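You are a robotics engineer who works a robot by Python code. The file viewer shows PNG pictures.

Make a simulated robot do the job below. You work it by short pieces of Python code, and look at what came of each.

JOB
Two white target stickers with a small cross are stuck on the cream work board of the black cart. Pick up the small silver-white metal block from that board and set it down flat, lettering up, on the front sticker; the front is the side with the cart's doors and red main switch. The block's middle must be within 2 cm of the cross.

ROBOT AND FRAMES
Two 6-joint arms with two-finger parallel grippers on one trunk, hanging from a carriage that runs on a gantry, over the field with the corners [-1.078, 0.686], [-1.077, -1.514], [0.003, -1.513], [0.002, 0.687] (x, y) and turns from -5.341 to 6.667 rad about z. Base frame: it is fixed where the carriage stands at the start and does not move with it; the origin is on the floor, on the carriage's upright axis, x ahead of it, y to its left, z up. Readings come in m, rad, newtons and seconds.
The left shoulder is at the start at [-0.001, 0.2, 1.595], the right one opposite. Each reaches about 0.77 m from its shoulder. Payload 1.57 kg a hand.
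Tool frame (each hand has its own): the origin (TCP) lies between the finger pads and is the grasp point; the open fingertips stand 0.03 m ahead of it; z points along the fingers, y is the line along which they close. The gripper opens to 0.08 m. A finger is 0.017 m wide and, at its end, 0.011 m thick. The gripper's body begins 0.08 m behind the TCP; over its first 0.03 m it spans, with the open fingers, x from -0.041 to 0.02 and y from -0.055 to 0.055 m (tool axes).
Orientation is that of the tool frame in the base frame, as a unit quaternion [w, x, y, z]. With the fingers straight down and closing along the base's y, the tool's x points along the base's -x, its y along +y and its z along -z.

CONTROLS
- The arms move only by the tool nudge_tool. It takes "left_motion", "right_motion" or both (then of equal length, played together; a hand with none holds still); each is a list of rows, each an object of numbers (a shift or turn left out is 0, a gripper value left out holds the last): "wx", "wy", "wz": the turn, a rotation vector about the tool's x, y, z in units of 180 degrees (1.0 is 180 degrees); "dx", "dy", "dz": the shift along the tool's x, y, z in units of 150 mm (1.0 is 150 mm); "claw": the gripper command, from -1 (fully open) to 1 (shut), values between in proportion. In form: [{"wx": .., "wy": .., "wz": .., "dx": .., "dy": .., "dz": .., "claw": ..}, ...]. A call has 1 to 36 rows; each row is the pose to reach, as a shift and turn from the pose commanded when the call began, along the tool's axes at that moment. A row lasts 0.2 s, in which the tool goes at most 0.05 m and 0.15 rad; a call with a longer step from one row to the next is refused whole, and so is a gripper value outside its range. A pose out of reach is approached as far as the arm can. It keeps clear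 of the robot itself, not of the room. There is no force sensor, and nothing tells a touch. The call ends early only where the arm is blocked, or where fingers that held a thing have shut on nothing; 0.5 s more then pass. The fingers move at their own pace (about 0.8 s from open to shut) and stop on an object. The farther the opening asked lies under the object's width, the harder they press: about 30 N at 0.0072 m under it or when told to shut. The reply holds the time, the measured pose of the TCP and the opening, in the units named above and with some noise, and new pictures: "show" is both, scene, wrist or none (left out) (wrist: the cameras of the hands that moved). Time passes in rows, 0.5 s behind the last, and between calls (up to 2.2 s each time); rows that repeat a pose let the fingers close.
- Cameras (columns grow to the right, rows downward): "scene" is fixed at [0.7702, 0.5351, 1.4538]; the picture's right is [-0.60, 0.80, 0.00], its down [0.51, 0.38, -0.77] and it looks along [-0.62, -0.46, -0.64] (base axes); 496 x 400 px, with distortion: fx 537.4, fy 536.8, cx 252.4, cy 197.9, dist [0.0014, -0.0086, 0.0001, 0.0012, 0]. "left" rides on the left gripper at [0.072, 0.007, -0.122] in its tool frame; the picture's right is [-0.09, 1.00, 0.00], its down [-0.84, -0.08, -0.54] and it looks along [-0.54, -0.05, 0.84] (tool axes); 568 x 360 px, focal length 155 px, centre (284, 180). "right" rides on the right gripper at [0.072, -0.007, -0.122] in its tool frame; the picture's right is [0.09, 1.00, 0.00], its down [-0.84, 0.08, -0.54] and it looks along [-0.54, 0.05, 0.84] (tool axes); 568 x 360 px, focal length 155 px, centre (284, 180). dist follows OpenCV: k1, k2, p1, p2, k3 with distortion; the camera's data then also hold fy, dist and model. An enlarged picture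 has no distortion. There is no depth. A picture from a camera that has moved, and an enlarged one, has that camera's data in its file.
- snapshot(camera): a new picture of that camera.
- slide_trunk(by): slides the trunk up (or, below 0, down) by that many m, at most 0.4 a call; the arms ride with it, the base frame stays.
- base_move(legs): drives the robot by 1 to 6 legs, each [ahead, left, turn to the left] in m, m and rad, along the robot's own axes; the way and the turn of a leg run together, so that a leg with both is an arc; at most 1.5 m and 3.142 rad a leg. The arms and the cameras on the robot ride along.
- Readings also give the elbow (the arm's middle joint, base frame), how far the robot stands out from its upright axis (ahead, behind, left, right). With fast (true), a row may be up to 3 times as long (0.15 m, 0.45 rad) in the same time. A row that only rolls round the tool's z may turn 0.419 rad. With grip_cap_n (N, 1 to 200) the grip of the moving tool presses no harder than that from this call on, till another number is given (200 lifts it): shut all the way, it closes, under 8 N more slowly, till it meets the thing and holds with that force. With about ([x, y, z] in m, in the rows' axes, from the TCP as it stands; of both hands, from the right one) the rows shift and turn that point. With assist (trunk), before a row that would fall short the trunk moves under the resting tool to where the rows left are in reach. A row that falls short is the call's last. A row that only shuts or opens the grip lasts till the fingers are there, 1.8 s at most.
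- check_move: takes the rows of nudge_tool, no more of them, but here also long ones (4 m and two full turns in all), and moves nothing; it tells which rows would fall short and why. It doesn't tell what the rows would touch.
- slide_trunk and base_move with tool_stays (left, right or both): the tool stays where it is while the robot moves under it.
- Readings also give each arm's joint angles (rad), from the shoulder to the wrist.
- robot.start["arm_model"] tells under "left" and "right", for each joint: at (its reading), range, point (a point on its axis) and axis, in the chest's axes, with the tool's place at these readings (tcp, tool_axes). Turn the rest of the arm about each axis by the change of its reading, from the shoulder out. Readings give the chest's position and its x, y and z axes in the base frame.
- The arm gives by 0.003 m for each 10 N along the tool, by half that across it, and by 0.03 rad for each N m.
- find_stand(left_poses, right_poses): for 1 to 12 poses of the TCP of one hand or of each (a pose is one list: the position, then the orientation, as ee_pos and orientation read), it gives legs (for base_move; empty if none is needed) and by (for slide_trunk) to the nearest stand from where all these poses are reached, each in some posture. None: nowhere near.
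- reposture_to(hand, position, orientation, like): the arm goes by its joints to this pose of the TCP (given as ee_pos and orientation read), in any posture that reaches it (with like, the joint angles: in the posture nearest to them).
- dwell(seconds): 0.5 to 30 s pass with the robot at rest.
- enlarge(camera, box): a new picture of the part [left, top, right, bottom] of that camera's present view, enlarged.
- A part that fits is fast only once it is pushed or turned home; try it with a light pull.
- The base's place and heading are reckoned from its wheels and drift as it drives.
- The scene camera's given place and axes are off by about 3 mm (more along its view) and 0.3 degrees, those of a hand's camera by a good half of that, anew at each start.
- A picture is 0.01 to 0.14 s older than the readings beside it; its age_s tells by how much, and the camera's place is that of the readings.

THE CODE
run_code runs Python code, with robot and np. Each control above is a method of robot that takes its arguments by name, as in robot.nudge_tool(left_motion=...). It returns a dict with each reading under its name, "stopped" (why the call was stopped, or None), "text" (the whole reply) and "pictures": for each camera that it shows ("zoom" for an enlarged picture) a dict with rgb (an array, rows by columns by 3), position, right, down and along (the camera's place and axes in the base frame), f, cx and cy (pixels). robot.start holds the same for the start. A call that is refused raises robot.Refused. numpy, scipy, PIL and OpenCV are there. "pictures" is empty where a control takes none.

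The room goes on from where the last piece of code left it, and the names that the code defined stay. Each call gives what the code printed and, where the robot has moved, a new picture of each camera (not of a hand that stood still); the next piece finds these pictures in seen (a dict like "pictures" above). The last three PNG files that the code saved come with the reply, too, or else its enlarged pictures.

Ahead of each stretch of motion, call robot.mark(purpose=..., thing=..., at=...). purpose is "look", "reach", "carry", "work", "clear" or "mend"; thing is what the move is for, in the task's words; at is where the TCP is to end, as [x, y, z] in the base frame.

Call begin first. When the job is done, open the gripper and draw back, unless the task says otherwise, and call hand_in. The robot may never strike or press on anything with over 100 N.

Request:
begin()

```text
The code runs in /workdir/runs/start0.
time_s: 0.0
left_ee_pos: [0.3205, 0.2001, 1.0003]
left_orientation: [0.247, 0.001, 0.969, 0.0]
left_opening: 0.08
left_joint angles: [0.0, -0.124, 0.0, 1.436, 0.0, -0.812, 0.0]
left_elbow: [-0.0028, 0.2019, 1.2928]
right_ee_pos: [0.3354, 0.0121, 1.0016]
right_orientation: [0.001, 0.001, 1.0, 0.0]
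right_opening: 0.08
right_joint angles: [-0.559, 0.712, 0.0, 0.25, 0.0, -0.96, 0.559]
right_elbow: [0.187, -0.0804, 1.3896]
trunk travel left (down, up): [-0.595, 0.041]
robot x, y, heading: [-0.0008, 0.0004, 0.002]
stands out: [0.387, 0.094, 0.263, 0.287]
chest position: [-0.0011, -0.0004, 1.5944]
chest axes: [[1.0, 0.0, 0.0], [0.0, 1.0, 0.0], [0.0, 0.0, 1.0]]
at 0 s; pictures: scene, right, left
```

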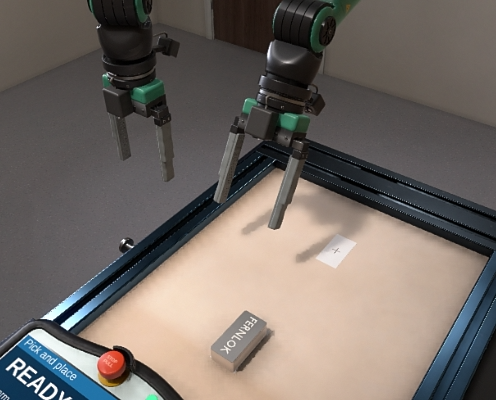

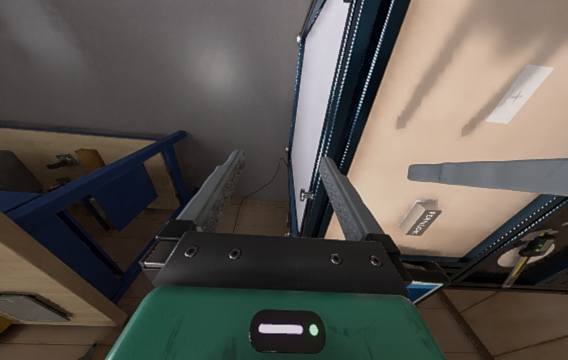

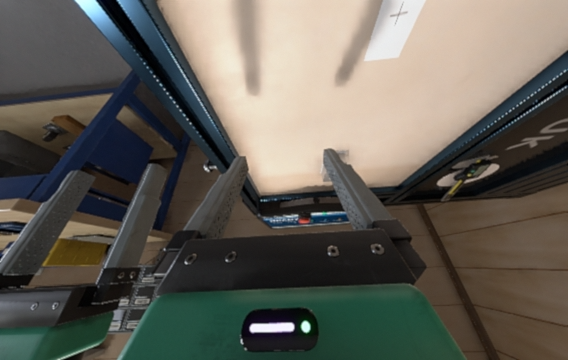

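```python
import numpy as np, json
from PIL import Image
s=robot.start
print(s.keys())
for k,v in s.items():
    if k not in('pictures','text'): print(k,v)
for c,p in s['pictures'].items():
    print(c,{k:v for k,v in p.items() if k!='rgb'})
for c in ['scene','left','right']:
    im=Image.fromarray(s['pictures'][c]['rgb']); im=im.resize((im.width*3,im.height*3),Image.LANCZOS); im.save(f'{c}0.png')
```

```text
dict_keys(['stopped', 'text', 'time_s', 'left_ee_pos', 'left_orientation', 'left_opening', 'left_joint angles', 'left_elbow', 'right_ee_pos', 'right_orientation', 'right_opening', 'right_joint angles', 'right_elbow', 'trunk travel left (down, up)', 'robot x, y, heading', 'stands out', 'chest position', 'chest axes', 'pictures', 'arm_model'])
stopped None
time_s 0.0
left_ee_pos [0.3205, 0.2001, 1.0003]
left_orientation [0.247, 0.001, 0.969, 0.0]
left_opening 0.08
left_joint angles [0.0, -0.124, 0.0, 1.436, 0.0, -0.812, 0.0]
left_elbow [-0.0028, 0.2019, 1.2928]
right_ee_pos [0.3354, 0.0121, 1.0016]
right_orientation [0.001, 0.001, 1.0, 0.0]
right_opening 0.08
right_joint angles [-0.559, 0.712, 0.0, 0.25, 0.0, -0.96, 0.559]
right_elbow [0.187, -0.0804, 1.3896]
trunk travel left (down, up) [-0.595, 0.041]
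robot x, y, heading [-0.0008, 0.0004, 0.002]
stands out [0.387, 0.094, 0.263, 0.287]
chest position [-0.0011, -0.0004, 1.5944]
chest axes [[1.0, 0.0, 0.0], [0.0, 1.0, 0.0], [0.0, 0.0, 1.0]]
arm_model {'left': {'at': [0.0, -0.12462, 0.0, 1.43693, 0.0, -0.81228, 0.0], 'range': [[-1.8675, 1.8675], [-1.15192, 2.16421], [0.0, 0.0], [0.03491, 2.56563], [-2.86234, 2.86234], [-0.95993, 2.00713], [-3.00197, 3.00197]], 'point': [[0.0, 0.1996, 0.0952], [0.0, 0.1996, 0.0], [-0.0113, 0.1996, -0.0901], [-0.0045, 0.1996, -0.3047], [0.0597, 0.1996, -0.3562], [0.2142, 0.1996, -0.3971], [0.2478, 0.1996, -0.4585]], 'axis': [[0.0, 0.0, 1.0], [0.0, -1.0, 0.0], [0.0, 0.0, 0.0], [0.0, -1.0, 0.0], [-0.9668, 0.0, 0.2556], [0.0, -1.0, 0.0], [-0.4795, 0.0, 0.8776]], 'slides': [False, False, False, False, False, False, False], 'tcp': [0.3221, 0.1996, -0.5945], 'tool_axes': [[-0.8776, 0.0001, -0.4795], [0.0, 1.0, 0.0001], [0.4795, 0.0, -0.8776]]}, 'right': {'at': [-0.55885, 0.71192, 0.0, 0.24923, 0.00017, -0.95993, 0.55851], 'range': [[-1.8675, 1.8675], [-1.15192, 2.16421], [0.0, 0.0], [0.03491, 2.56563], [-2.86234, 2.86234], [-0.95993, 2.00713], [-3.00197, 3.00197]], 'point': [[0.0, -0.1996, 0.0952], [0.0, -0.1996, 0.0], [0.0503, -0.1681, -0.0688], [0.1892, -0.0812, -0.2075], [0.2253, -0.0587, -0.2779], [0.3364, 0.0108, -0.3695], [0.3365, 0.0109, -0.4395]], 'axis': [[0.0, 0.0, -1.0], [0.5302, -0.8479, 0.0], [0.0, 0.0, 0.0], [0.5302, -0.8479, 0.0], [0.6951, 0.4347, -0.5725], [0.5302, -0.8479, -0.0001], [0.001, 0.0007, -1.0]], 'slides': [False, False, False, False, False, False, False], 'tcp': [0.3367, 0.011, -0.5945], 'tool_axes': [[-1.0, -0.0003, -0.001], [-0.0003, 1.0, 0.0007], [0.001, 0.0007, -1.0]]}}
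scene {'position': array([0.7702, 0.5351, 1.4538]), 'right': array([-0.5952,  0.8036,  0.    ]), 'down': array([ 0.5115,  0.3789, -0.7712]), 'along': array([-0.6197, -0.4591, -0.6365]), 'f': 537.4, 'cx': 252.4, 'cy': 197.9, 'fy': 536.8, 'dist': array([ 0.0014, -0.0086,  0.0001,  0.0012,  0.    ]), 'model': 'radial', 'age_s': 0.047}
right {'position': array([0.2622, 0.0036, 1.1234]), 'right': array([-9.450e-02,  9.955e-01,  2.000e-04]), 'down': array([0.8361, 0.0793, 0.5428]), 'along': array([ 0.5404,  0.0515, -0.8399]), 'f': 155.4, 'cx': 284.0, 'cy': 180.0, 'age_s': 0.015}
left {'position': array([0.1996, 0.2055, 1.0714]), 'right': array([0.0826, 0.9955, 0.0451]), 'down': array([ 0.4738, -0.079 ,  0.8772]), 'along': array([ 0.8767, -0.051 , -0.4781]), 'f': 155.4, 'cx': 284.0, 'cy': 180.0, 'age_s': 0.034}
at 0 s; pictures: scene0.png, left0.png, right0.png
```

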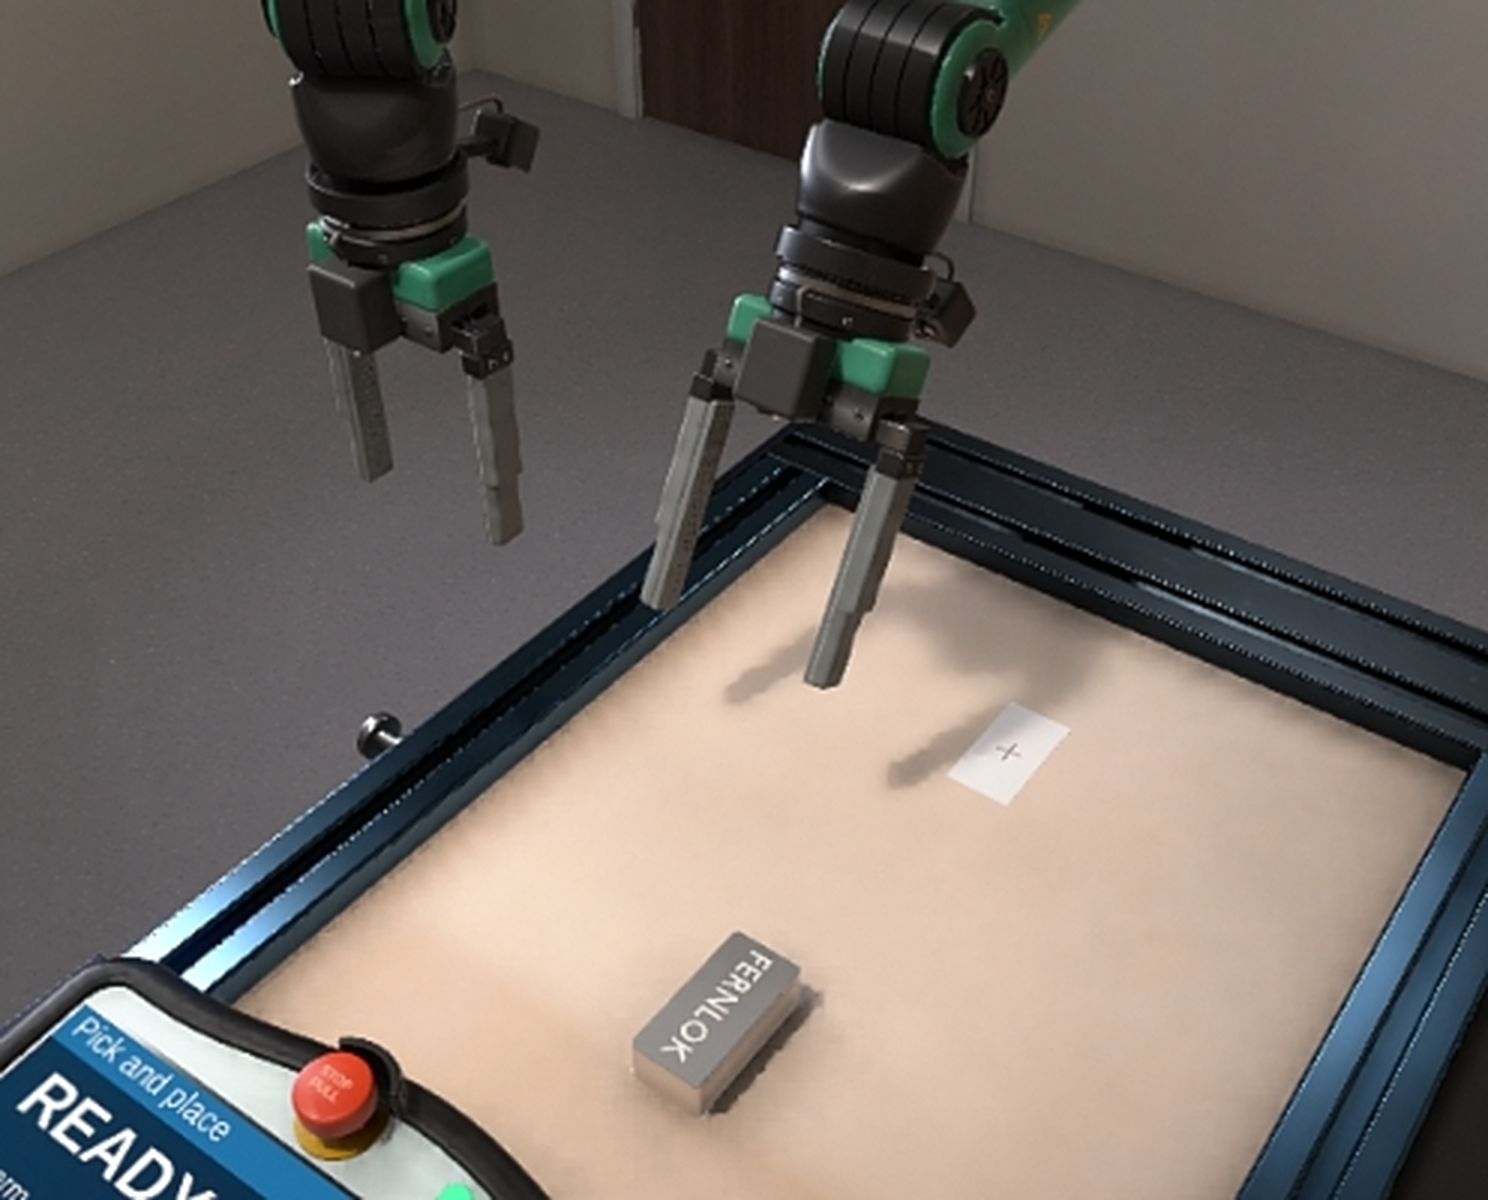

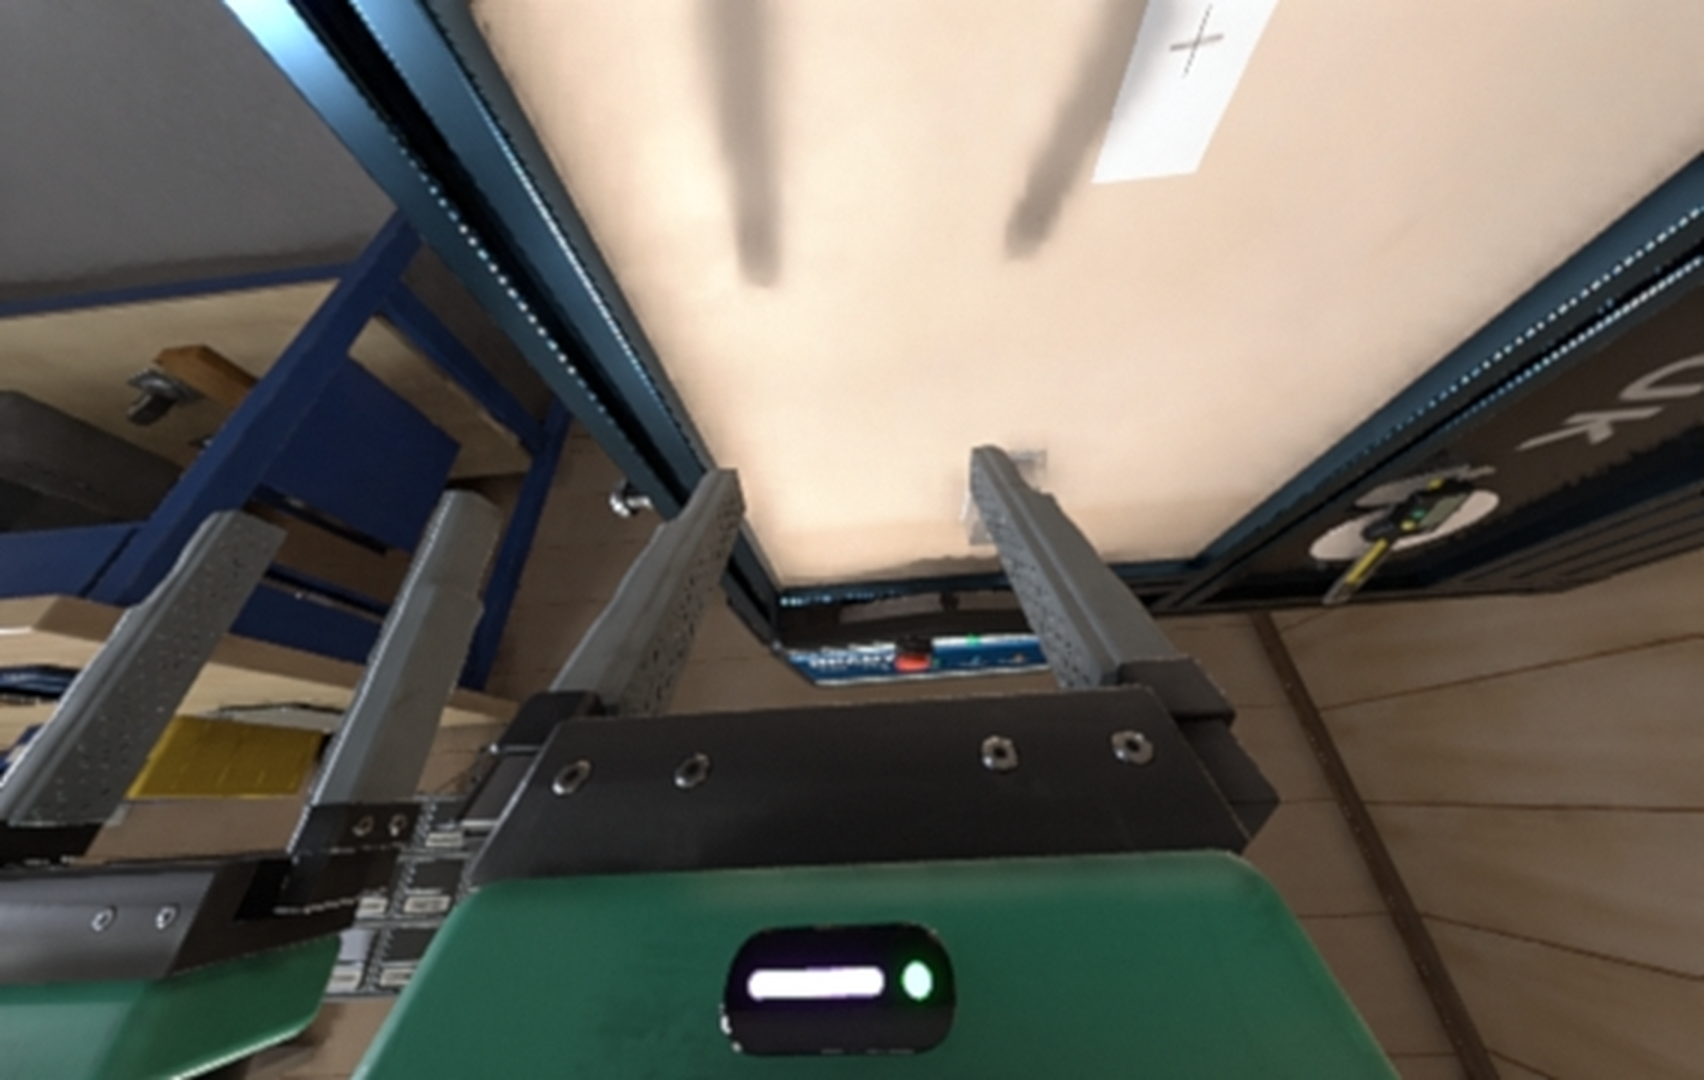

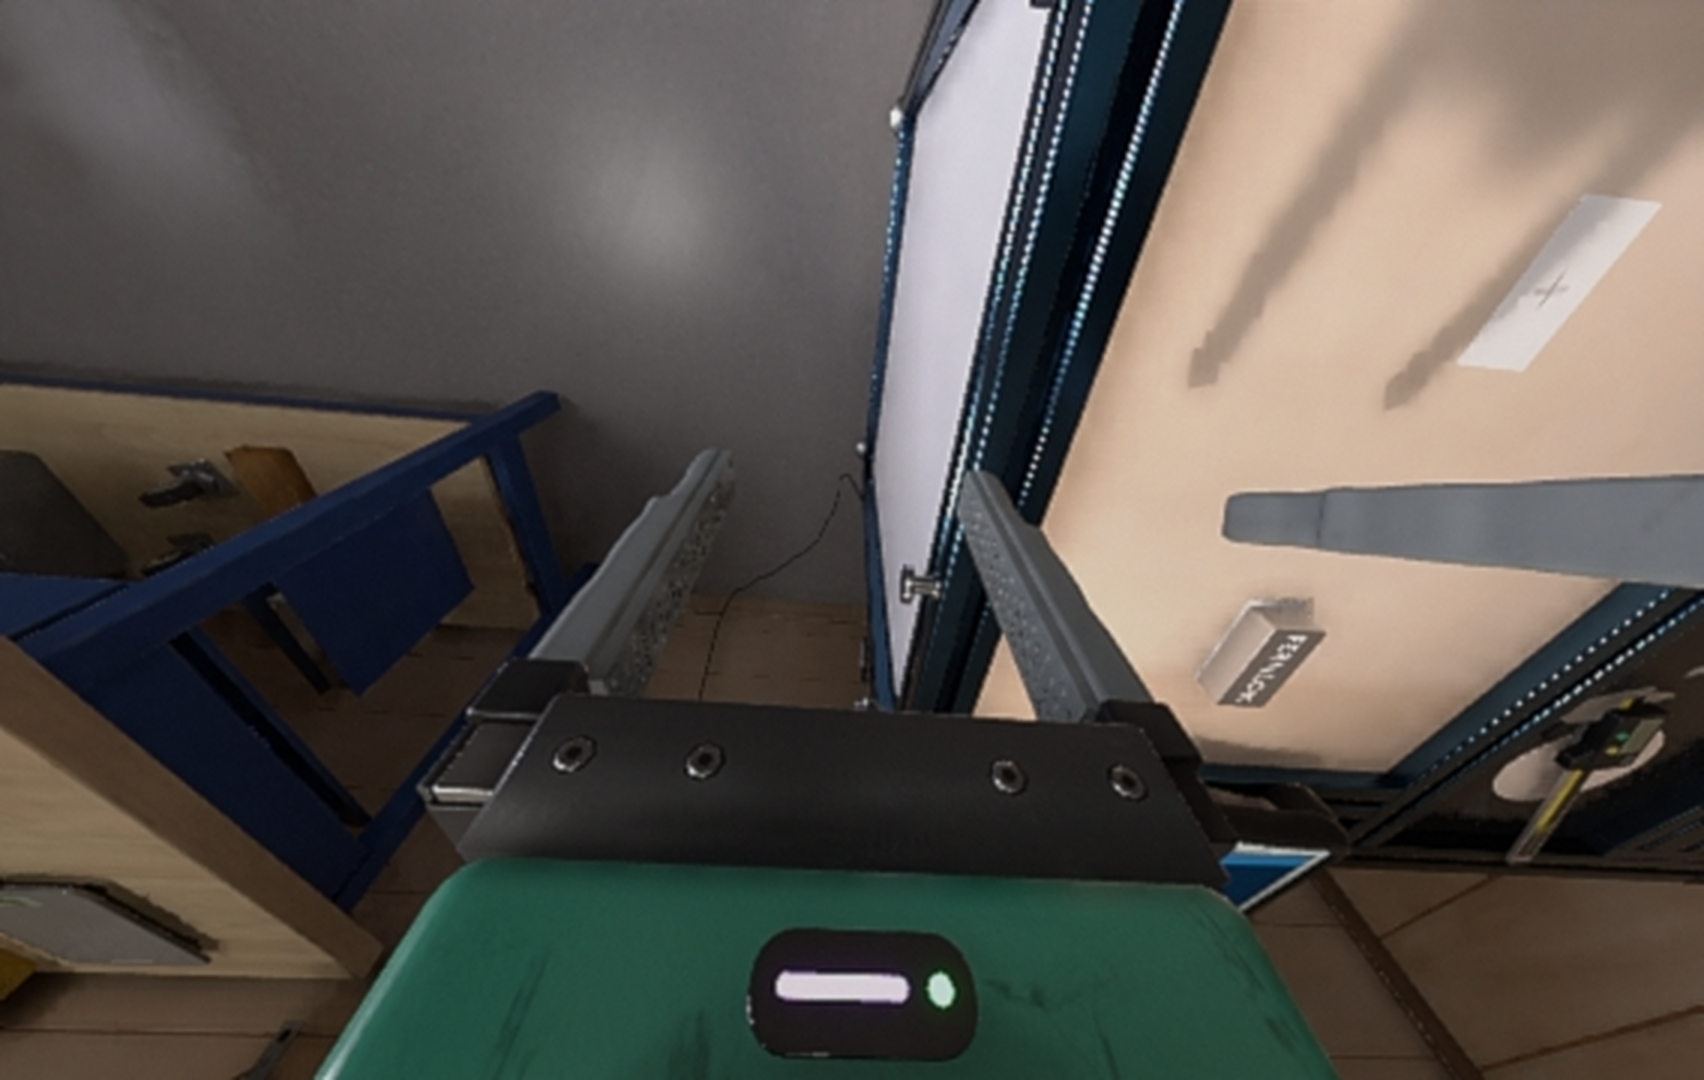

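```python
Z={}
def zoom(cam,box,name):
    r=robot.enlarge(camera=cam,box=box); p=r['pictures']['zoom']; Z[name]=p
    Image.fromarray(p['rgb']).save(name+'.png'); print(name,p['rgb'].shape,{k:v for k,v in p.items() if k!='rgb'}); return p
zoom('scene',[195,295,290,385],'sb')
zoom('scene',[300,220,375,285],'ss')
zoom('right',[385,185,460,250],'rb');
```

```text
sb (394, 496, 3) {'position': array([0.7702, 0.5351, 1.4538]), 'right': array([-0.5952,  0.8036,  0.    ]), 'down': array([ 0.5115,  0.3789, -0.7712]), 'along': array([-0.6197, -0.4591, -0.6365]), 'f': 2350.4, 'cx': 291.5, 'cy': -425.2, 'age_s': 0.047}
ss (394, 496, 3) {'position': array([0.7702, 0.5351, 1.4538]), 'right': array([-0.5952,  0.8036,  0.    ]), 'down': array([ 0.5115,  0.3789, -0.7712]), 'along': array([-0.6197, -0.4591, -0.6365]), 'f': 3257.3, 'cx': -267.4, 'cy': -134.4, 'age_s': 0.047}
rb (360, 568, 3) {'position': array([0.2622, 0.0036, 1.1234]), 'right': array([-9.450e-02,  9.955e-01,  2.000e-04]), 'down': array([0.8361, 0.0793, 0.5428]), 'along': array([ 0.5404,  0.0515, -0.8399]), 'f': 860.7, 'cx': -483.1, 'cy': -27.7, 'age_s': 0.015}
at 0 s; pictures: sb.png, ss.png, rb.png
```

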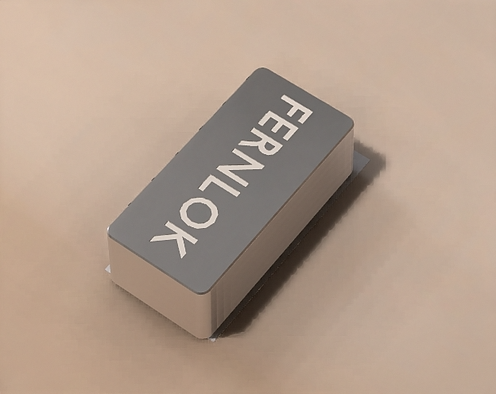

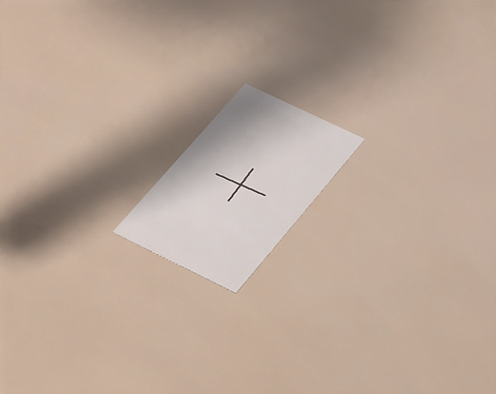

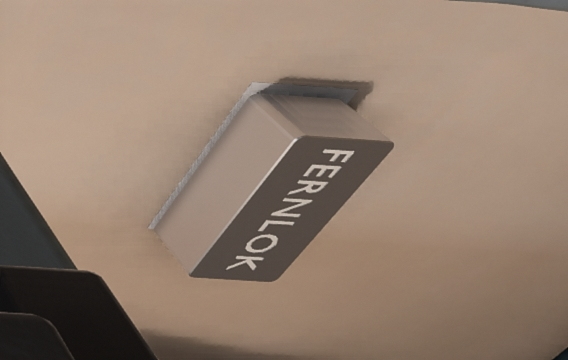

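```python
zoom('right',[475,55,565,130],'rs')
zoom('left',[350,0,445,70],'ls')
zoom('right',[270,0,400,90],'rc');
```

```text
rs (360, 568, 3) {'position': array([0.2622, 0.0036, 1.1234]), 'right': array([-9.450e-02,  9.955e-01,  2.000e-04]), 'down': array([0.8361, 0.0793, 0.5428]), 'along': array([ 0.5404,  0.0515, -0.8399]), 'f': 746.0, 'cx': -795.2, 'cy': 600.0, 'age_s': 0.015}
ls (360, 568, 3) {'position': array([0.1996, 0.2055, 1.0714]), 'right': array([0.0826, 0.9955, 0.0451]), 'down': array([ 0.4738, -0.079 ,  0.8772]), 'along': array([ 0.8767, -0.051 , -0.4781]), 'f': 799.2, 'cx': -299.7, 'cy': 925.7, 'age_s': 0.034}
rc (360, 568, 3) {'position': array([0.2622, 0.0036, 1.1234]), 'right': array([-9.450e-02,  9.955e-01,  2.000e-04]), 'down': array([0.8361, 0.0793, 0.5428]), 'along': array([ 0.5404,  0.0515, -0.8399]), 'f': 621.6, 'cx': 80.0, 'cy': 720.0, 'age_s': 0.015}
at 0 s; pictures: rs.png, ls.png, rc.png
```

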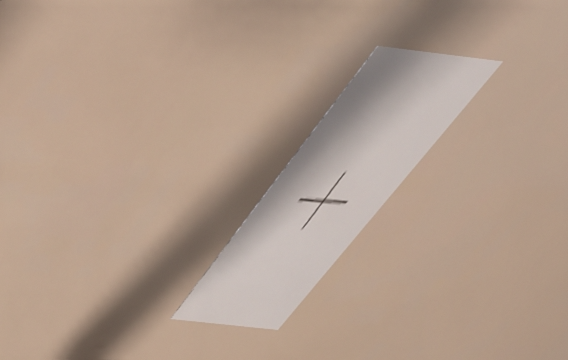

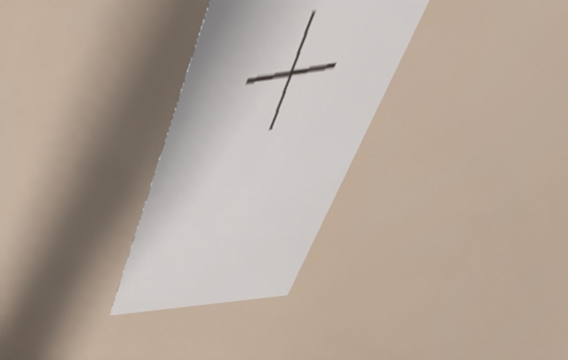

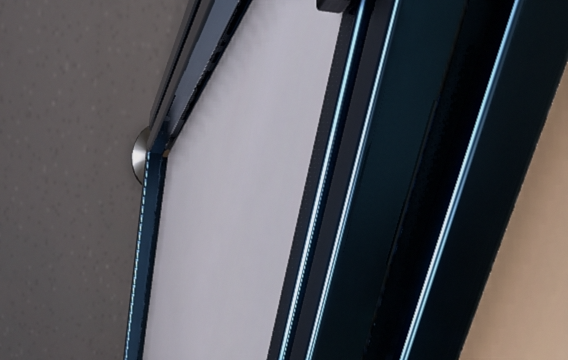

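```python
def ray(p,u,v):
    d=p['along']+p['right']*(u-p['cx'])/p['f']+p['down']*(v-p['cy'])/p.get('fy',p['f'])
    return np.array(p['position']),d/np.linalg.norm(d)
def tri(*rs):
    A=np.zeros((3,3));b=np.zeros(3)
    for o,d in rs:
        M=np.eye(3)-np.outer(d,d);A+=M;b+=M@o
    x=np.linalg.solve(A,b)
    return x.round(4),[round(float(np.linalg.norm(np.cross(x-o,d))),4) for o,d in rs]
def onz(r,z):
    o,d=r;return (o+d*(z-o[2])/d[2]).round(4)
def proj(p,x):
    d=np.array(x)-p['position'];z=d@p['along']
    return np.array([p['cx']+p['f']*(d@p['right'])/z,p['cy']+p.get('fy',p['f'])*(d@p['down'])/z])
print('cross',tri(ray(Z['ss'],241,184.5),ray(Z['rs'],323,201),ray(Z['ls'],291,73)))
print('cross LR',tri(ray(Z['rs'],323,201),ray(Z['ls'],291,73)))
print('c +x -y',tri(ray(Z['ss'],113,233),ray(Z['rs'],171,319),ray(Z['ls'],111,315)))
print('c +x +y',tri(ray(Z['ss'],237,293),ray(Z['rs'],278,330),ray(Z['ls'],288,295)))
print('c -x -y',tri(ray(Z['ss'],246,83),ray(Z['rs'],377,46)))
print('c -x +y',tri(ray(Z['ss'],365,139),ray(Z['rs'],503,62)))
print('block top')
print('-x -y',tri(ray(Z['sb'],260,64),ray(Z['rb'],301,135)))
print('-x +y',tri(ray(Z['sb'],357,121),ray(Z['rb'],397,142)))
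print('+x +y',tri(ray(Z['sb'],204,297),ray(Z['rb'],273,282)))
print('+x -y',tri(ray(Z['sb'],104,232),ray(Z['rb'],187,277)))
print('st2 -x+y',tri(ray(Z['sb'],370,159),ray(Z['rb'],360,91)))
print('st2 +x-y',tri(ray(Z['sb'],105,270),ray(Z['rb'],148,229)))
```

```text
cross (array([0.2531, 0.3029, 0.8979]), [0.0006, 0.0006, 0.0011])
cross LR (array([0.2529, 0.3007, 0.9   ]), [0.0004, 0.0004])
c +x -y (array([0.2849, 0.2866, 0.8978]), [0.0006, 0.0005, 0.001])
c +x +y (array([0.2848, 0.3197, 0.898 ]), [0.0008, 0.0005, 0.0011])
c -x -y (array([0.2206, 0.2867, 0.8974]), [0.0001, 0.0001])
c -x +y (array([0.2208, 0.32  , 0.8976]), [0.0003, 0.0003])
block top
-x -y (array([0.4315, 0.2729, 0.9195]), [0.0001, 0.0001])
-x +y (array([0.4315, 0.3064, 0.9192]), [0.0005, 0.0005])
+x +y (array([0.5016, 0.3065, 0.9194]), [0.001, 0.001])
+x -y (array([0.5017, 0.273 , 0.9196]), [0.0007, 0.0007])
st2 -x+y (array([0.4272, 0.3084, 0.899 ]), [0.0004, 0.0004])
st2 +x-y (array([0.5004, 0.2709, 0.8988]), [0.0008, 0.0008])
at 0 s; pictures: none, as the robot has not moved
```

```python
from scipy.spatial.transform import Rotation as R, Slerp
from scipy.optimize import least_squares
P=s['pictures']
print('estop',tri(ray(P['scene'],111,362),ray(P['left'],304,221)))
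print('knob',tri(ray(P['scene'],125,245),ray(P['left'],206,167),ray(P['right'],302,194)))
for nm,uv in dict(inner_corner=(278,167),inner_corner2=(489,257)).items(): print(nm,onz(ray(P['scene'],*uv),0.898))
for z in (0.91,0.92,0.93):
    print(z,'outer edge',onz(ray(P['scene'],135,246),z),onz(ray(P['scene'],42,318),z),onz(ray(P['left'],75,0),z),onz(ray(P['left'],140,78),z),'front',onz(ray(P['scene'],400,174),z))
def Rt(th,yaw=0): return R.from_euler('z',yaw)*R.from_euler('y',np.pi-th)
def q(r): x,y,z,w=r.as_quat(); return [w,x,y,z]
def Rq(qq): return R.from_quat([qq[1],qq[2],qq[3],qq[0]])
M=s['arm_model']['left']
def fk(j,M=M):
    Rm=np.eye(3);t=np.zeros(3)
    for i in range(7):
        a=np.array(M['axis'][i],float)
        if np.linalg.norm(a)<.5: continue
        r=R.from_rotvec(a/np.linalg.norm(a)*(j[i]-M['at'][i])).as_matrix();p=np.array(M['point'][i])
        t=t+Rm@(p-r@p);Rm=Rm@r
    return Rm@np.array(M['tcp'])+t, Rm@np.array(M['tool_axes']).T
idx=[0,1,3,4,5,6]
def ik(pos,r,chest,head=0,j0=None):
    Rc=R.from_euler('z',head).as_matrix();pc=Rc.T@(np.array(pos)-chest);rc=Rc.T@r.as_matrix()
    lo=np.array(M['range'])[idx,0];hi=np.array(M['range'])[idx,1]
    def f(x):
        j=np.zeros(7);j[idx]=x;p,rr=fk(j);return np.r_[p-pc,0.3*R.from_matrix(rr@rc.T).as_rotvec()]
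    x0=np.clip(np.array(M['at'])[idx] if j0 is None else j0,lo+1e-4,hi-1e-4)
    o=least_squares(f,x0,bounds=(lo,hi));return o.x.round(2),round(float(np.linalg.norm(o.fun)),4)
ch=np.array(s['chest position'])
for th in (0,0.3,0.5,0.6):
    r=Rt(th);zt=r.apply([0,0,1])
    a=np.array([0.4666,0.2897,0.911])-0.022*zt;b=np.array([0.253,0.303,0.911])-0.022*zt
    up=np.array([0,0,0.05])
    poses=[list(x)+q(r) for x in (a,a+up,b+up,b)]
    print(th,robot.find_stand(left_poses=poses)['text'])
    for dz in (-0.06,-0.08,-0.1):
        print('  ',dz,[ik(x,r,ch+[0,0,dz]) for x in (a,a+up,b+up,b)])
```

```text
estop (array([0.6018, 0.229 , 0.975 ]), [0.0013, 0.0013])
knob (array([0.4299, 0.0509, 0.904 ]), [0.0024, 0.003, 0.001])
inner_corner [0.1342 0.1196 0.898 ]
inner_corner2 [0.1343 0.4861 0.898 ]
0.91 outer edge [0.4281 0.0721 0.91  ] [0.5872 0.072  0.91  ] [0.2221 0.0707 0.91  ] [0.2717 0.0697 0.91  ] front [0.0424 0.3046 0.91  ]
0.92 outer edge [0.4344 0.0807 0.92  ] [0.5906 0.0805 0.92  ] [0.2207 0.0791 0.92  ] [0.2672 0.0781 0.92  ] front [0.0558 0.3088 0.92  ]
0.93 outer edge [0.4407 0.0892 0.93  ] [0.5939 0.0891 0.93  ] [0.2193 0.0874 0.93  ] [0.2627 0.0866 0.93  ] front [0.0691 0.3131 0.93  ]
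0 legs: None
by: None
   -0.06 [(array([ 0.19,  0.77,  0.25,  0.  , -0.93, -0.19]), 0.0567), (array([ 0.19,  0.9 ,  0.12,  0.  , -0.96, -0.19]), 0.0314), (array([ 0.39, -0.03,  1.22,  0.  , -0.96, -0.39]), 0.1135), (array([ 0.39,  0.41,  0.5 ,  0.  , -0.96, -0.39]), 0.0676)]
   -0.08 [(array([ 0.19,  0.81,  0.23,  0.  , -0.96, -0.19]), 0.0457), (array([ 0.19,  0.97,  0.04,  0.  , -0.96, -0.19]), 0.0233), (array([ 0.39, -0.13,  1.38,  0.  , -0.96, -0.39]), 0.1286), (array([ 0.39,  0.69,  0.03,  0.  , -0.85, -0.39]), 0.0796)]
   -0.1 [(array([ 0.19,  0.87,  0.16,  0.  , -0.96, -0.19]), 0.0358), (array([ 0.19,  0.99,  0.03,  0.  , -0.96, -0.19]), 0.0206), (array([ 0.39, -0.21,  1.52,  0.  , -0.96, -0.39]), 0.1426), (array([ 0.39,  0.05,  1.1 ,  0.  , -0.96, -0.39]), 0.1053)]
0.3 legs: None
by: None
   -0.06 [(array([ 0.22,  0.69,  0.25,  0.11, -0.63, -0.3 ]), 0.0172), (array([ 0.23,  0.58,  0.67,  0.08, -0.96, -0.26]), 0.0035), (array([ 0.47, -0.27,  1.64,  0.15, -0.96, -0.52]), 0.0548), (array([ 0.5 , -0.17,  1.44,  0.17, -0.96, -0.57]), 0.0219)]
   -0.08 [(array([ 0.23,  0.72,  0.25,  0.1 , -0.68, -0.3 ]), 0.0043), (array([ 0.23,  0.63,  0.62,  0.08, -0.96, -0.26]), 0.0186), (array([ 0.46, -0.32,  1.72,  0.14, -0.96, -0.5 ]), 0.0671), (array([ 0.49, -0.21,  1.52,  0.16, -0.96, -0.55]), 0.0354)]
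   -0.1 [(array([ 0.23,  0.59,  0.61,  0.08, -0.91, -0.27]), 0.0), (array([ 0.23,  0.7 ,  0.53,  0.08, -0.96, -0.27]), 0.0328), (array([ 0.45, -0.36,  1.79,  0.13, -0.96, -0.48]), 0.079), (array([ 0.48, -0.25,  1.6 ,  0.15, -0.96, -0.53]), 0.0485)]
0.5 legs: [[-0.0001, 0.3, 0.0], [0.0, 0.0, -0.262]]
by: -0.2
   -0.06 [(array([ 0.25,  0.62,  0.25,  0.31, -0.4 , -0.52]), 0.0015), (array([ 0.25,  0.37,  0.98,  0.16, -0.86, -0.33]), 0.0), (array([ 0.61, -0.33,  1.73,  0.33, -0.96, -0.73]), 0.0176), (array([ 0.65, -0.25,  1.5 ,  0.39, -0.88, -0.84]), 0.0)]
   -0.08 [(array([ 0.25,  0.45,  0.7 ,  0.2 , -0.67, -0.38]), 0.0), (array([ 0.25,  0.34,  1.11,  0.15, -0.96, -0.31]), 0.0011), (array([ 0.58, -0.37,  1.81,  0.3 , -0.96, -0.68]), 0.0286), (array([ 0.65, -0.28,  1.62,  0.36, -0.96, -0.8 ]), 0.0005)]
   -0.1 [(array([ 0.25,  0.39,  0.9 ,  0.17, -0.8 , -0.34]), 0.0), (array([ 0.25,  0.33,  1.14,  0.14, -0.96, -0.3 ]), 0.0162), (array([ 0.56, -0.4 ,  1.88,  0.28, -0.96, -0.64]), 0.0394), (array([ 0.62, -0.31,  1.69,  0.34, -0.96, -0.75]), 0.012)]
0.6 legs: [[-0.0001, 0.3, 0.0], [0.0, 0.0, -0.262]]
by: -0.2
   -0.06 [(array([ 0.27,  0.5 ,  0.42,  0.44, -0.36, -0.63]), 0.0), (array([ 0.27,  0.3 ,  1.03,  0.22, -0.75, -0.39]), 0.0), (array([ 0.72, -0.35,  1.74,  0.47, -0.96, -0.91]), 0.0033), (array([ 0.74, -0.28,  1.46,  0.56, -0.8 , -1.05]), 0.0)]
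   -0.08 [(array([ 0.27,  0.37,  0.76,  0.28, -0.57, -0.46]), 0.0), (array([ 0.27,  0.27,  1.16,  0.2 , -0.86, -0.36]), 0.0), (array([ 0.69, -0.38,  1.82,  0.44, -0.96, -0.84]), 0.0132), (array([ 0.74, -0.31,  1.58,  0.52, -0.87, -0.99]), 0.0)]
   -0.1 [(array([ 0.27,  0.32,  0.95,  0.24, -0.7 , -0.41]), 0.0), (array([ 0.27,  0.25,  1.27,  0.19, -0.95, -0.33]), 0.0), (array([ 0.65, -0.42,  1.89,  0.4 , -0.96, -0.78]), 0.0231), (array([ 0.74, -0.33,  1.69,  0.49, -0.95, -0.94]), 0.0)]
at 0 s; pictures: scene
```

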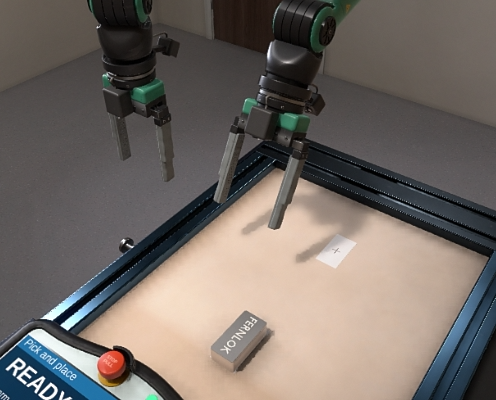

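```python
def rows_from(p0,r0,poses,claw=None):
    out=[]
    for i,(p,r) in enumerate(poses):
        d=r0.inv().apply(np.array(p)-p0)/0.15;w=(r0.inv()*r).as_rotvec()/np.pi
        row=dict(zip(['dx','dy','dz','wx','wy','wz'],map(float,np.r_[d,w])))
        if claw is not None: row['claw']=float(claw[i] if hasattr(claw,'__len__') else claw)
        out.append(row)
    return out
def ease(n): t=np.arange(1,n+1)/n; return t*t*(3-2*t)
TH=0.62;RG=Rt(TH);zt=RG.apply([0,0,1])
p0=np.array(s['left_ee_pos']);r0=Rq(s['left_orientation'])
grasp=np.array([0.4666,0.2897,0.9135])-0.022*zt
pre=np.r_[grasp[:2],1.0]
sl=Slerp([0,1],R.concatenate([r0,RG]))
rows=rows_from(p0,r0,[(p0+(pre-p0)*t,sl(t)) for t in ease(7)])
print(grasp,pre,robot.check_move(left_motion=rows)['text'])
print(ik(pre,RG,ch),ik(grasp,RG,ch+[0,0,-0.06]))
for h in (0,0.02,0.03,0.04,0.05): print(h,ik(grasp+[-0.2136,0.0133,h],RG,ch+[0,0,-0.06]))
zoom('right',[225,135,345,245],'rr');
zoom('scene',[230,90,496,300],'sf');
```

```text
[0.45381723 0.2897     0.93140533] [0.45381723 0.2897     1.        ] every row is in reach
(array([ 0.27,  0.4 ,  0.65,  0.35, -0.48, -0.54]), 0.0) (array([ 0.27,  0.46,  0.5 ,  0.43, -0.38, -0.63]), 0.0)
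0 (array([ 0.75, -0.29,  1.47,  0.59, -0.8 , -1.09]), 0.0)
0.02 (array([ 0.75, -0.32,  1.59,  0.55, -0.87, -1.03]), 0.0)
0.03 (array([ 0.75, -0.33,  1.64,  0.53, -0.9 , -1.  ]), 0.0)
0.04 (array([ 0.75, -0.34,  1.7 ,  0.51, -0.94, -0.97]), 0.0)
0.05 (array([ 0.74, -0.36,  1.74,  0.5 , -0.96, -0.94]), 0.0022)
rr (360, 568, 3) {'position': array([0.2622, 0.0036, 1.1234]), 'right': array([-9.450e-02,  9.955e-01,  2.000e-04]), 'down': array([0.8361, 0.0793, 0.5428]), 'along': array([ 0.5404,  0.0515, -0.8399]), 'f': 508.6, 'cx': 280.7, 'cy': 147.3, 'age_s': 0.015}
sf (394, 496, 3) {'position': array([0.7702, 0.5351, 1.4538]), 'right': array([-0.5952,  0.8036,  0.    ]), 'down': array([ 0.5115,  0.3789, -0.7712]), 'along': array([-0.6197, -0.4591, -0.6365]), 'f': 1003.6, 'cx': 41.7, 'cy': 202.4, 'age_s': 0.047}
at 0 s; pictures: scene, rr.png, sf.png
```

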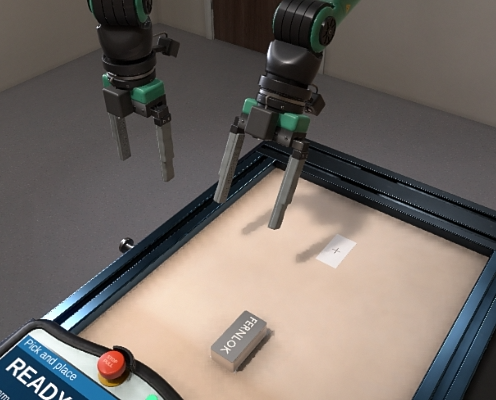

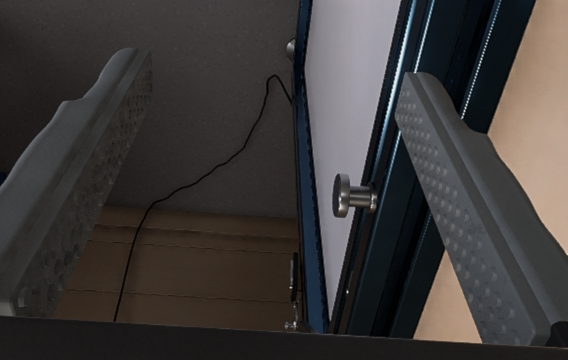

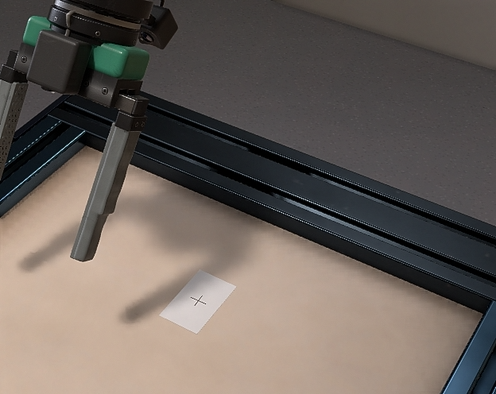

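```python
robot.mark(purpose='reach',thing='small silver-white metal block',at=[float(x) for x in grasp])
r=robot.nudge_tool(left_motion=rows)
print(r['text'])
zoom('left',[225,20,365,170],'lb');
```

```text
time_s: 2.0
left_ee_pos: [0.4529, 0.2902, 0.9992]
left_orientation: [0.306, 0.0, 0.952, -0.001]
left_opening: 0.08
left_joint angles: [0.274, 0.398, 0.0, 0.654, 0.351, -0.475, -0.539]
left_elbow: [0.142, 0.2399, 1.3295]
right_ee_pos: [0.3354, 0.0121, 1.0016]
right_orientation: [0.001, 0.001, 1.0, 0.0]
right_opening: 0.08
right_joint angles: [-0.559, 0.712, 0.0, 0.25, 0.0, -0.96, 0.559]
right_elbow: [0.187, -0.0804, 1.3896]
left joints allow a turn about the tool's z of: [2.443, -3.491]
trunk travel left (down, up): [-0.595, 0.041]
robot x, y, heading: [-0.0008, 0.0004, 0.002]
stands out: [0.479, 0.094, 0.345, 0.287]
chest position: [-0.0011, -0.0004, 1.5944]
chest axes: [[1.0, 0.0, 0.0], [0.0, 1.0, 0.0], [0.0, 0.0, 1.0]]
lb (360, 568, 3) {'position': array([0.3239, 0.2959, 1.057 ]), 'right': array([0.0759, 0.9957, 0.054 ]), 'down': array([ 0.3638, -0.0781,  0.9281]), 'along': array([ 0.9283, -0.0507, -0.3682]), 'f': 373.0, 'cx': 257.6, 'cy': 384.0, 'age_s': 0.038}
at 2 s; pictures: scene, left, lb.png
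```

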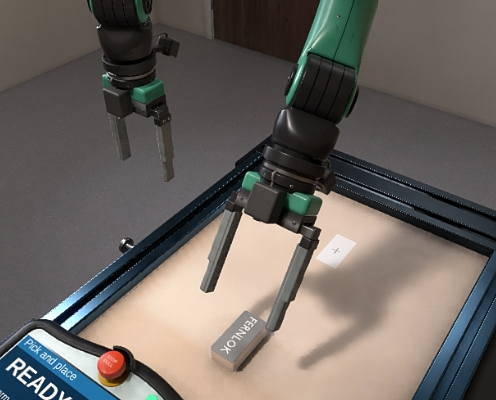

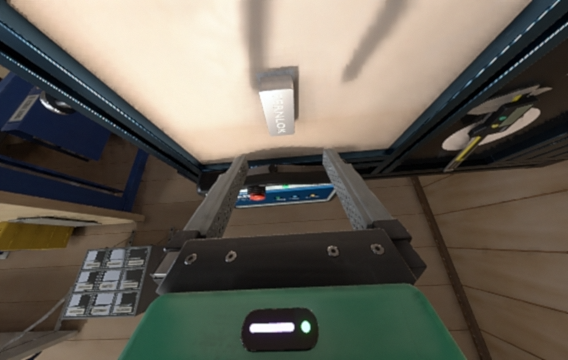

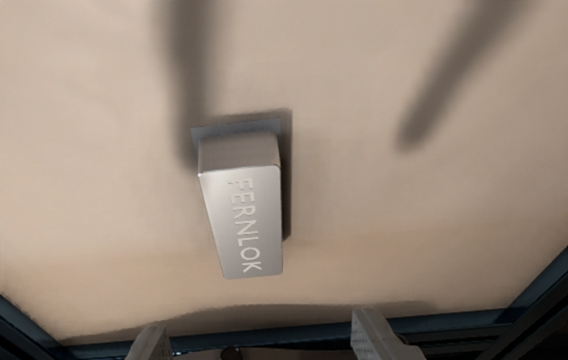

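```python
print('-x -y',tri(ray(Z['sb'],260,64),ray(Z['rb'],301,135),ray(Z['lb'],198,172)))
print('-x +y',tri(ray(Z['sb'],357,121),ray(Z['rb'],397,142),ray(Z['lb'],280,165)))
print('+x +y',tri(ray(Z['sb'],204,297),ray(Z['rb'],273,282),ray(Z['lb'],283,275)))
print('+x -y',tri(ray(Z['sb'],104,232),ray(Z['rb'],187,277),ray(Z['lb'],223,280)))
print('st2 -x+y',tri(ray(Z['sb'],370,159),ray(Z['rb'],360,91),ray(Z['lb'],280,119)))
print('st2 -x-y',tri(ray(Z['rb'],252,83),ray(Z['lb'],190,127)))
for uv in [(198,172),(280,165),(283,275),(223,280)]: print(onz(ray(Z['lb'],*uv),0.92))
p=zoom('scene',[185,235,315,385],'sg')
pl=np.array(r['left_ee_pos']);rl=Rq(r['left_orientation'])
from PIL import ImageDraw
im=Image.fromarray(p['rgb']).resize((992,788));d=ImageDraw.Draw(im)
for sy in(-1,1):
  for yy in (0.04,0.051):
    for sx in(-1,1):
        u,v=proj(p,pl+rl.apply([sx*0.0085,sy*yy,0.03]))*2;d.ellipse([u-2,v-2,u+2,v+2],fill='red')
im.save('sg.png')
```

```text
-x -y (array([0.4313, 0.272 , 0.9198]), [0.001, 0.0003, 0.0012])
-x +y (array([0.4316, 0.3054, 0.9197]), [0.0013, 0.0002, 0.0014])
+x +y (array([0.5015, 0.3057, 0.9198]), [0.0017, 0.0005, 0.0013])
+x -y (array([0.5012, 0.2715, 0.9199]), [0.002, 0.0004, 0.0019])
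st2 -x+y (array([0.4272, 0.3073, 0.8993]), [0.0014, 0.0002, 0.0015])
st2 -x-y (array([0.4268, 0.2685, 0.8997]), [0.0002, 0.0002])
[0.4314 0.2708 0.92  ]
[0.4322 0.3042 0.92  ]
[0.5022 0.3045 0.92  ]
[0.5016 0.2696 0.92  ]
sg (394, 496, 3) {'position': array([0.7702, 0.5351, 1.4538]), 'right': array([-0.5952,  0.8036,  0.    ]), 'down': array([ 0.5115,  0.3789, -0.7712]), 'along': array([-0.6197, -0.4591, -0.6365]), 'f': 1410.7, 'cx': 254.3, 'cy': -97.6, 'age_s': 0.017}
at 2 s; pictures: sg.png
```

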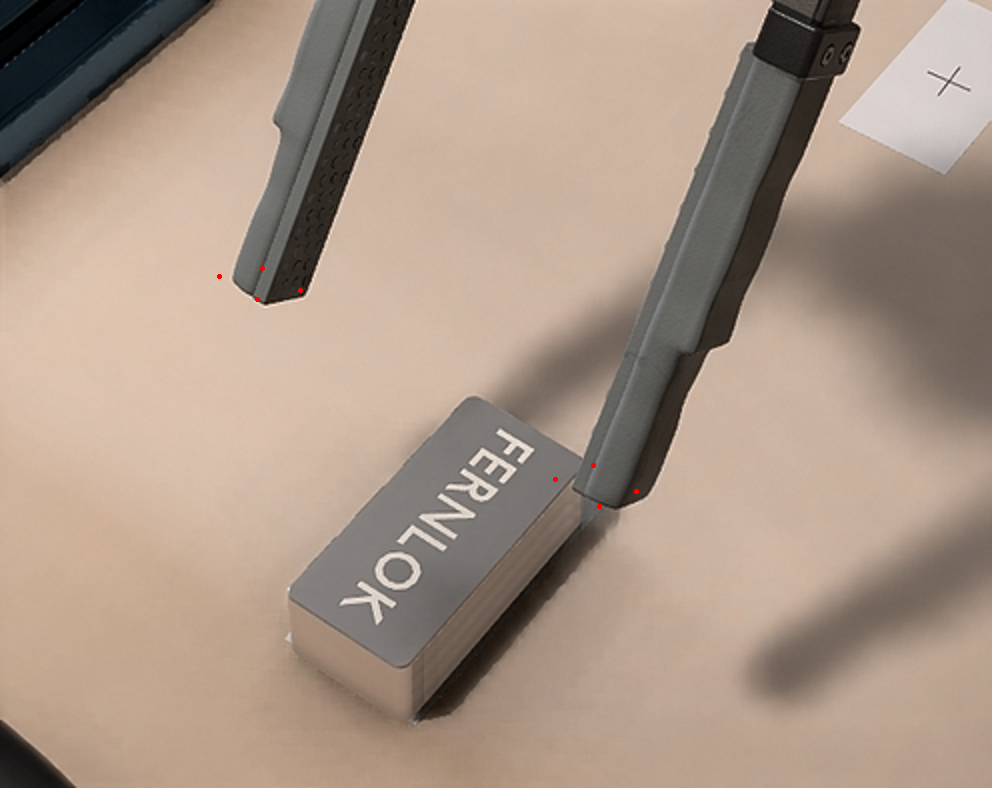

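```python
grasp=np.array([0.4535,0.2877,0.9325])
robot.mark(purpose='reach',thing='small silver-white metal block',at=[float(x) for x in grasp])
r=robot.slide_trunk(by=-0.06)
print(r['text'])
zoom('left',[215,100,365,200],'lb2');
```

```text
time_s: 3.4
left_ee_pos: [0.4526, 0.2902, 0.9399]
left_orientation: [0.306, 0.0, 0.952, -0.001]
left_opening: 0.08
left_joint angles: [0.272, 0.398, 0.0, 0.654, 0.349, -0.475, -0.536]
left_elbow: [0.1414, 0.2393, 1.2711]
right_ee_pos: [0.3358, 0.0112, 0.9424]
right_orientation: [0.0, 0.001, 1.0, 0.0]
right_opening: 0.08
right_joint angles: [-0.559, 0.716, 0.0, 0.246, 0.0, -0.96, 0.559]
right_elbow: [0.1876, -0.0793, 1.328]
trunk travel left (down, up): [-0.535, 0.101]
robot x, y, heading: [-0.0008, 0.0004, 0.002]
stands out: [0.478, 0.094, 0.345, 0.287]
chest position: [-0.0005, 0.0007, 1.5352]
chest axes: [[1.0, 0.0, 0.0], [0.0, 1.0, 0.0], [0.0, 0.0, 1.0]]
lb2 (360, 568, 3) {'position': array([0.3238, 0.297 , 0.9959]), 'right': array([0.0757, 0.9957, 0.0531]), 'down': array([ 0.367 , -0.0773,  0.927 ]), 'along': array([ 0.9271, -0.0506, -0.3712]), 'f': 559.5, 'cx': 262.4, 'cy': 288.0, 'age_s': 0.041}
at 3 s; pictures: scene, right, left, lb2.png
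```

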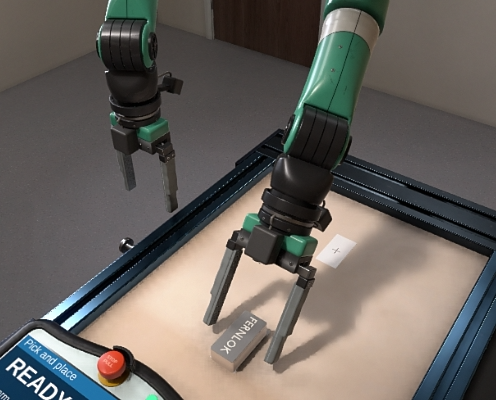

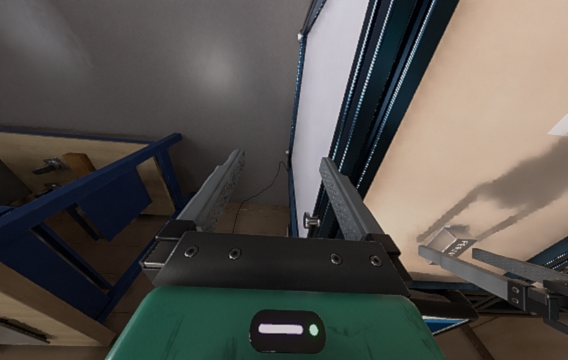

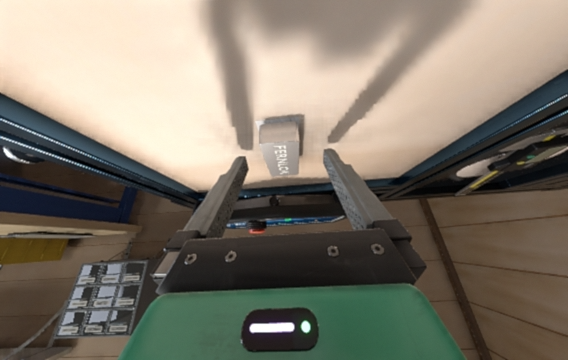

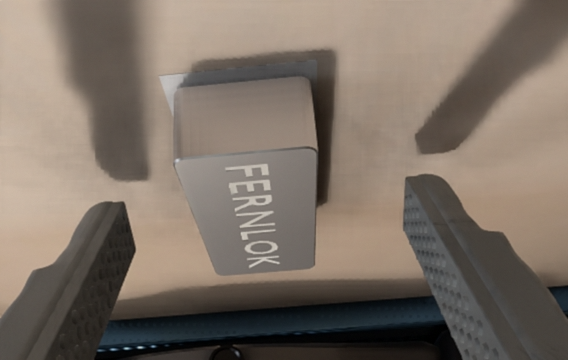

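```python
print(tri(ray(Z['lb'],190,127),ray(Z['lb2'],159,76)),tri(ray(Z['lb'],280,119),ray(Z['lb2'],317,60)))
p0=np.array(r['left_ee_pos'])
rows=rows_from(p0,RG,[(p0+(grasp-p0)*t,RG) for t in (0.6,1,1)],claw=[-0.7,-0.35,1])
r=robot.nudge_tool(left_motion=rows)
print(r['text'])
zoom('left',[215,100,365,200],'lb3');zoom('scene',[185,280,305,390],'sb3');
```

```text
(array([0.4289, 0.2685, 0.8963]), [0.0006, 0.0006]) (array([0.4307, 0.3069, 0.8947]), [0.0007, 0.0007])
time_s: 4.9
left_ee_pos: [0.4543, 0.2875, 0.933]
left_orientation: [0.305, 0.001, 0.952, 0.001]
left_opening: 0.0333
left_joint angles: [0.267, 0.452, 0.0, 0.513, 0.414, -0.391, -0.606]
left_elbow: [0.1539, 0.2436, 1.2775]
right_ee_pos: [0.3356, 0.0111, 0.9422]
right_orientation: [0.0, 0.001, 1.0, 0.0]
right_opening: 0.08
right_joint angles: [-0.559, 0.714, 0.0, 0.246, 0.0, -0.96, 0.559]
right_elbow: [0.1886, -0.0811, 1.3254]
left joints allow a turn about the tool's z of: [2.443, -3.665]
trunk travel left (down, up): [-0.535, 0.101]
robot x, y, heading: [-0.0008, 0.0004, 0.002]
stands out: [0.48, 0.094, 0.338, 0.287]
chest position: [-0.0005, 0.0007, 1.5352]
chest axes: [[1.0, 0.0, 0.0], [0.0, 1.0, 0.0], [0.0, 0.0, 1.0]]
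lb3 (360, 568, 3) {'position': array([0.3254, 0.2959, 0.9889]), 'right': array([0.0756, 0.9956, 0.0559]), 'down': array([ 0.3656, -0.0798,  0.9274]), 'along': array([ 0.9277, -0.0497, -0.3699]), 'f': 559.5, 'cx': 262.4, 'cy': 288.0, 'age_s': 0.02}
sb3 (394, 496, 3) {'position': array([0.7702, 0.5351, 1.4538]), 'right': array([-0.5952,  0.8036,  0.    ]), 'down': array([ 0.5115,  0.3789, -0.7712]), 'along': array([-0.6197, -0.4591, -0.6365]), 'f': 1923.4, 'cx': 274.6, 'cy': -294.3, 'age_s': 0.033}
at 5 s; pictures: scene, left, lb3.png, sb3.png
```

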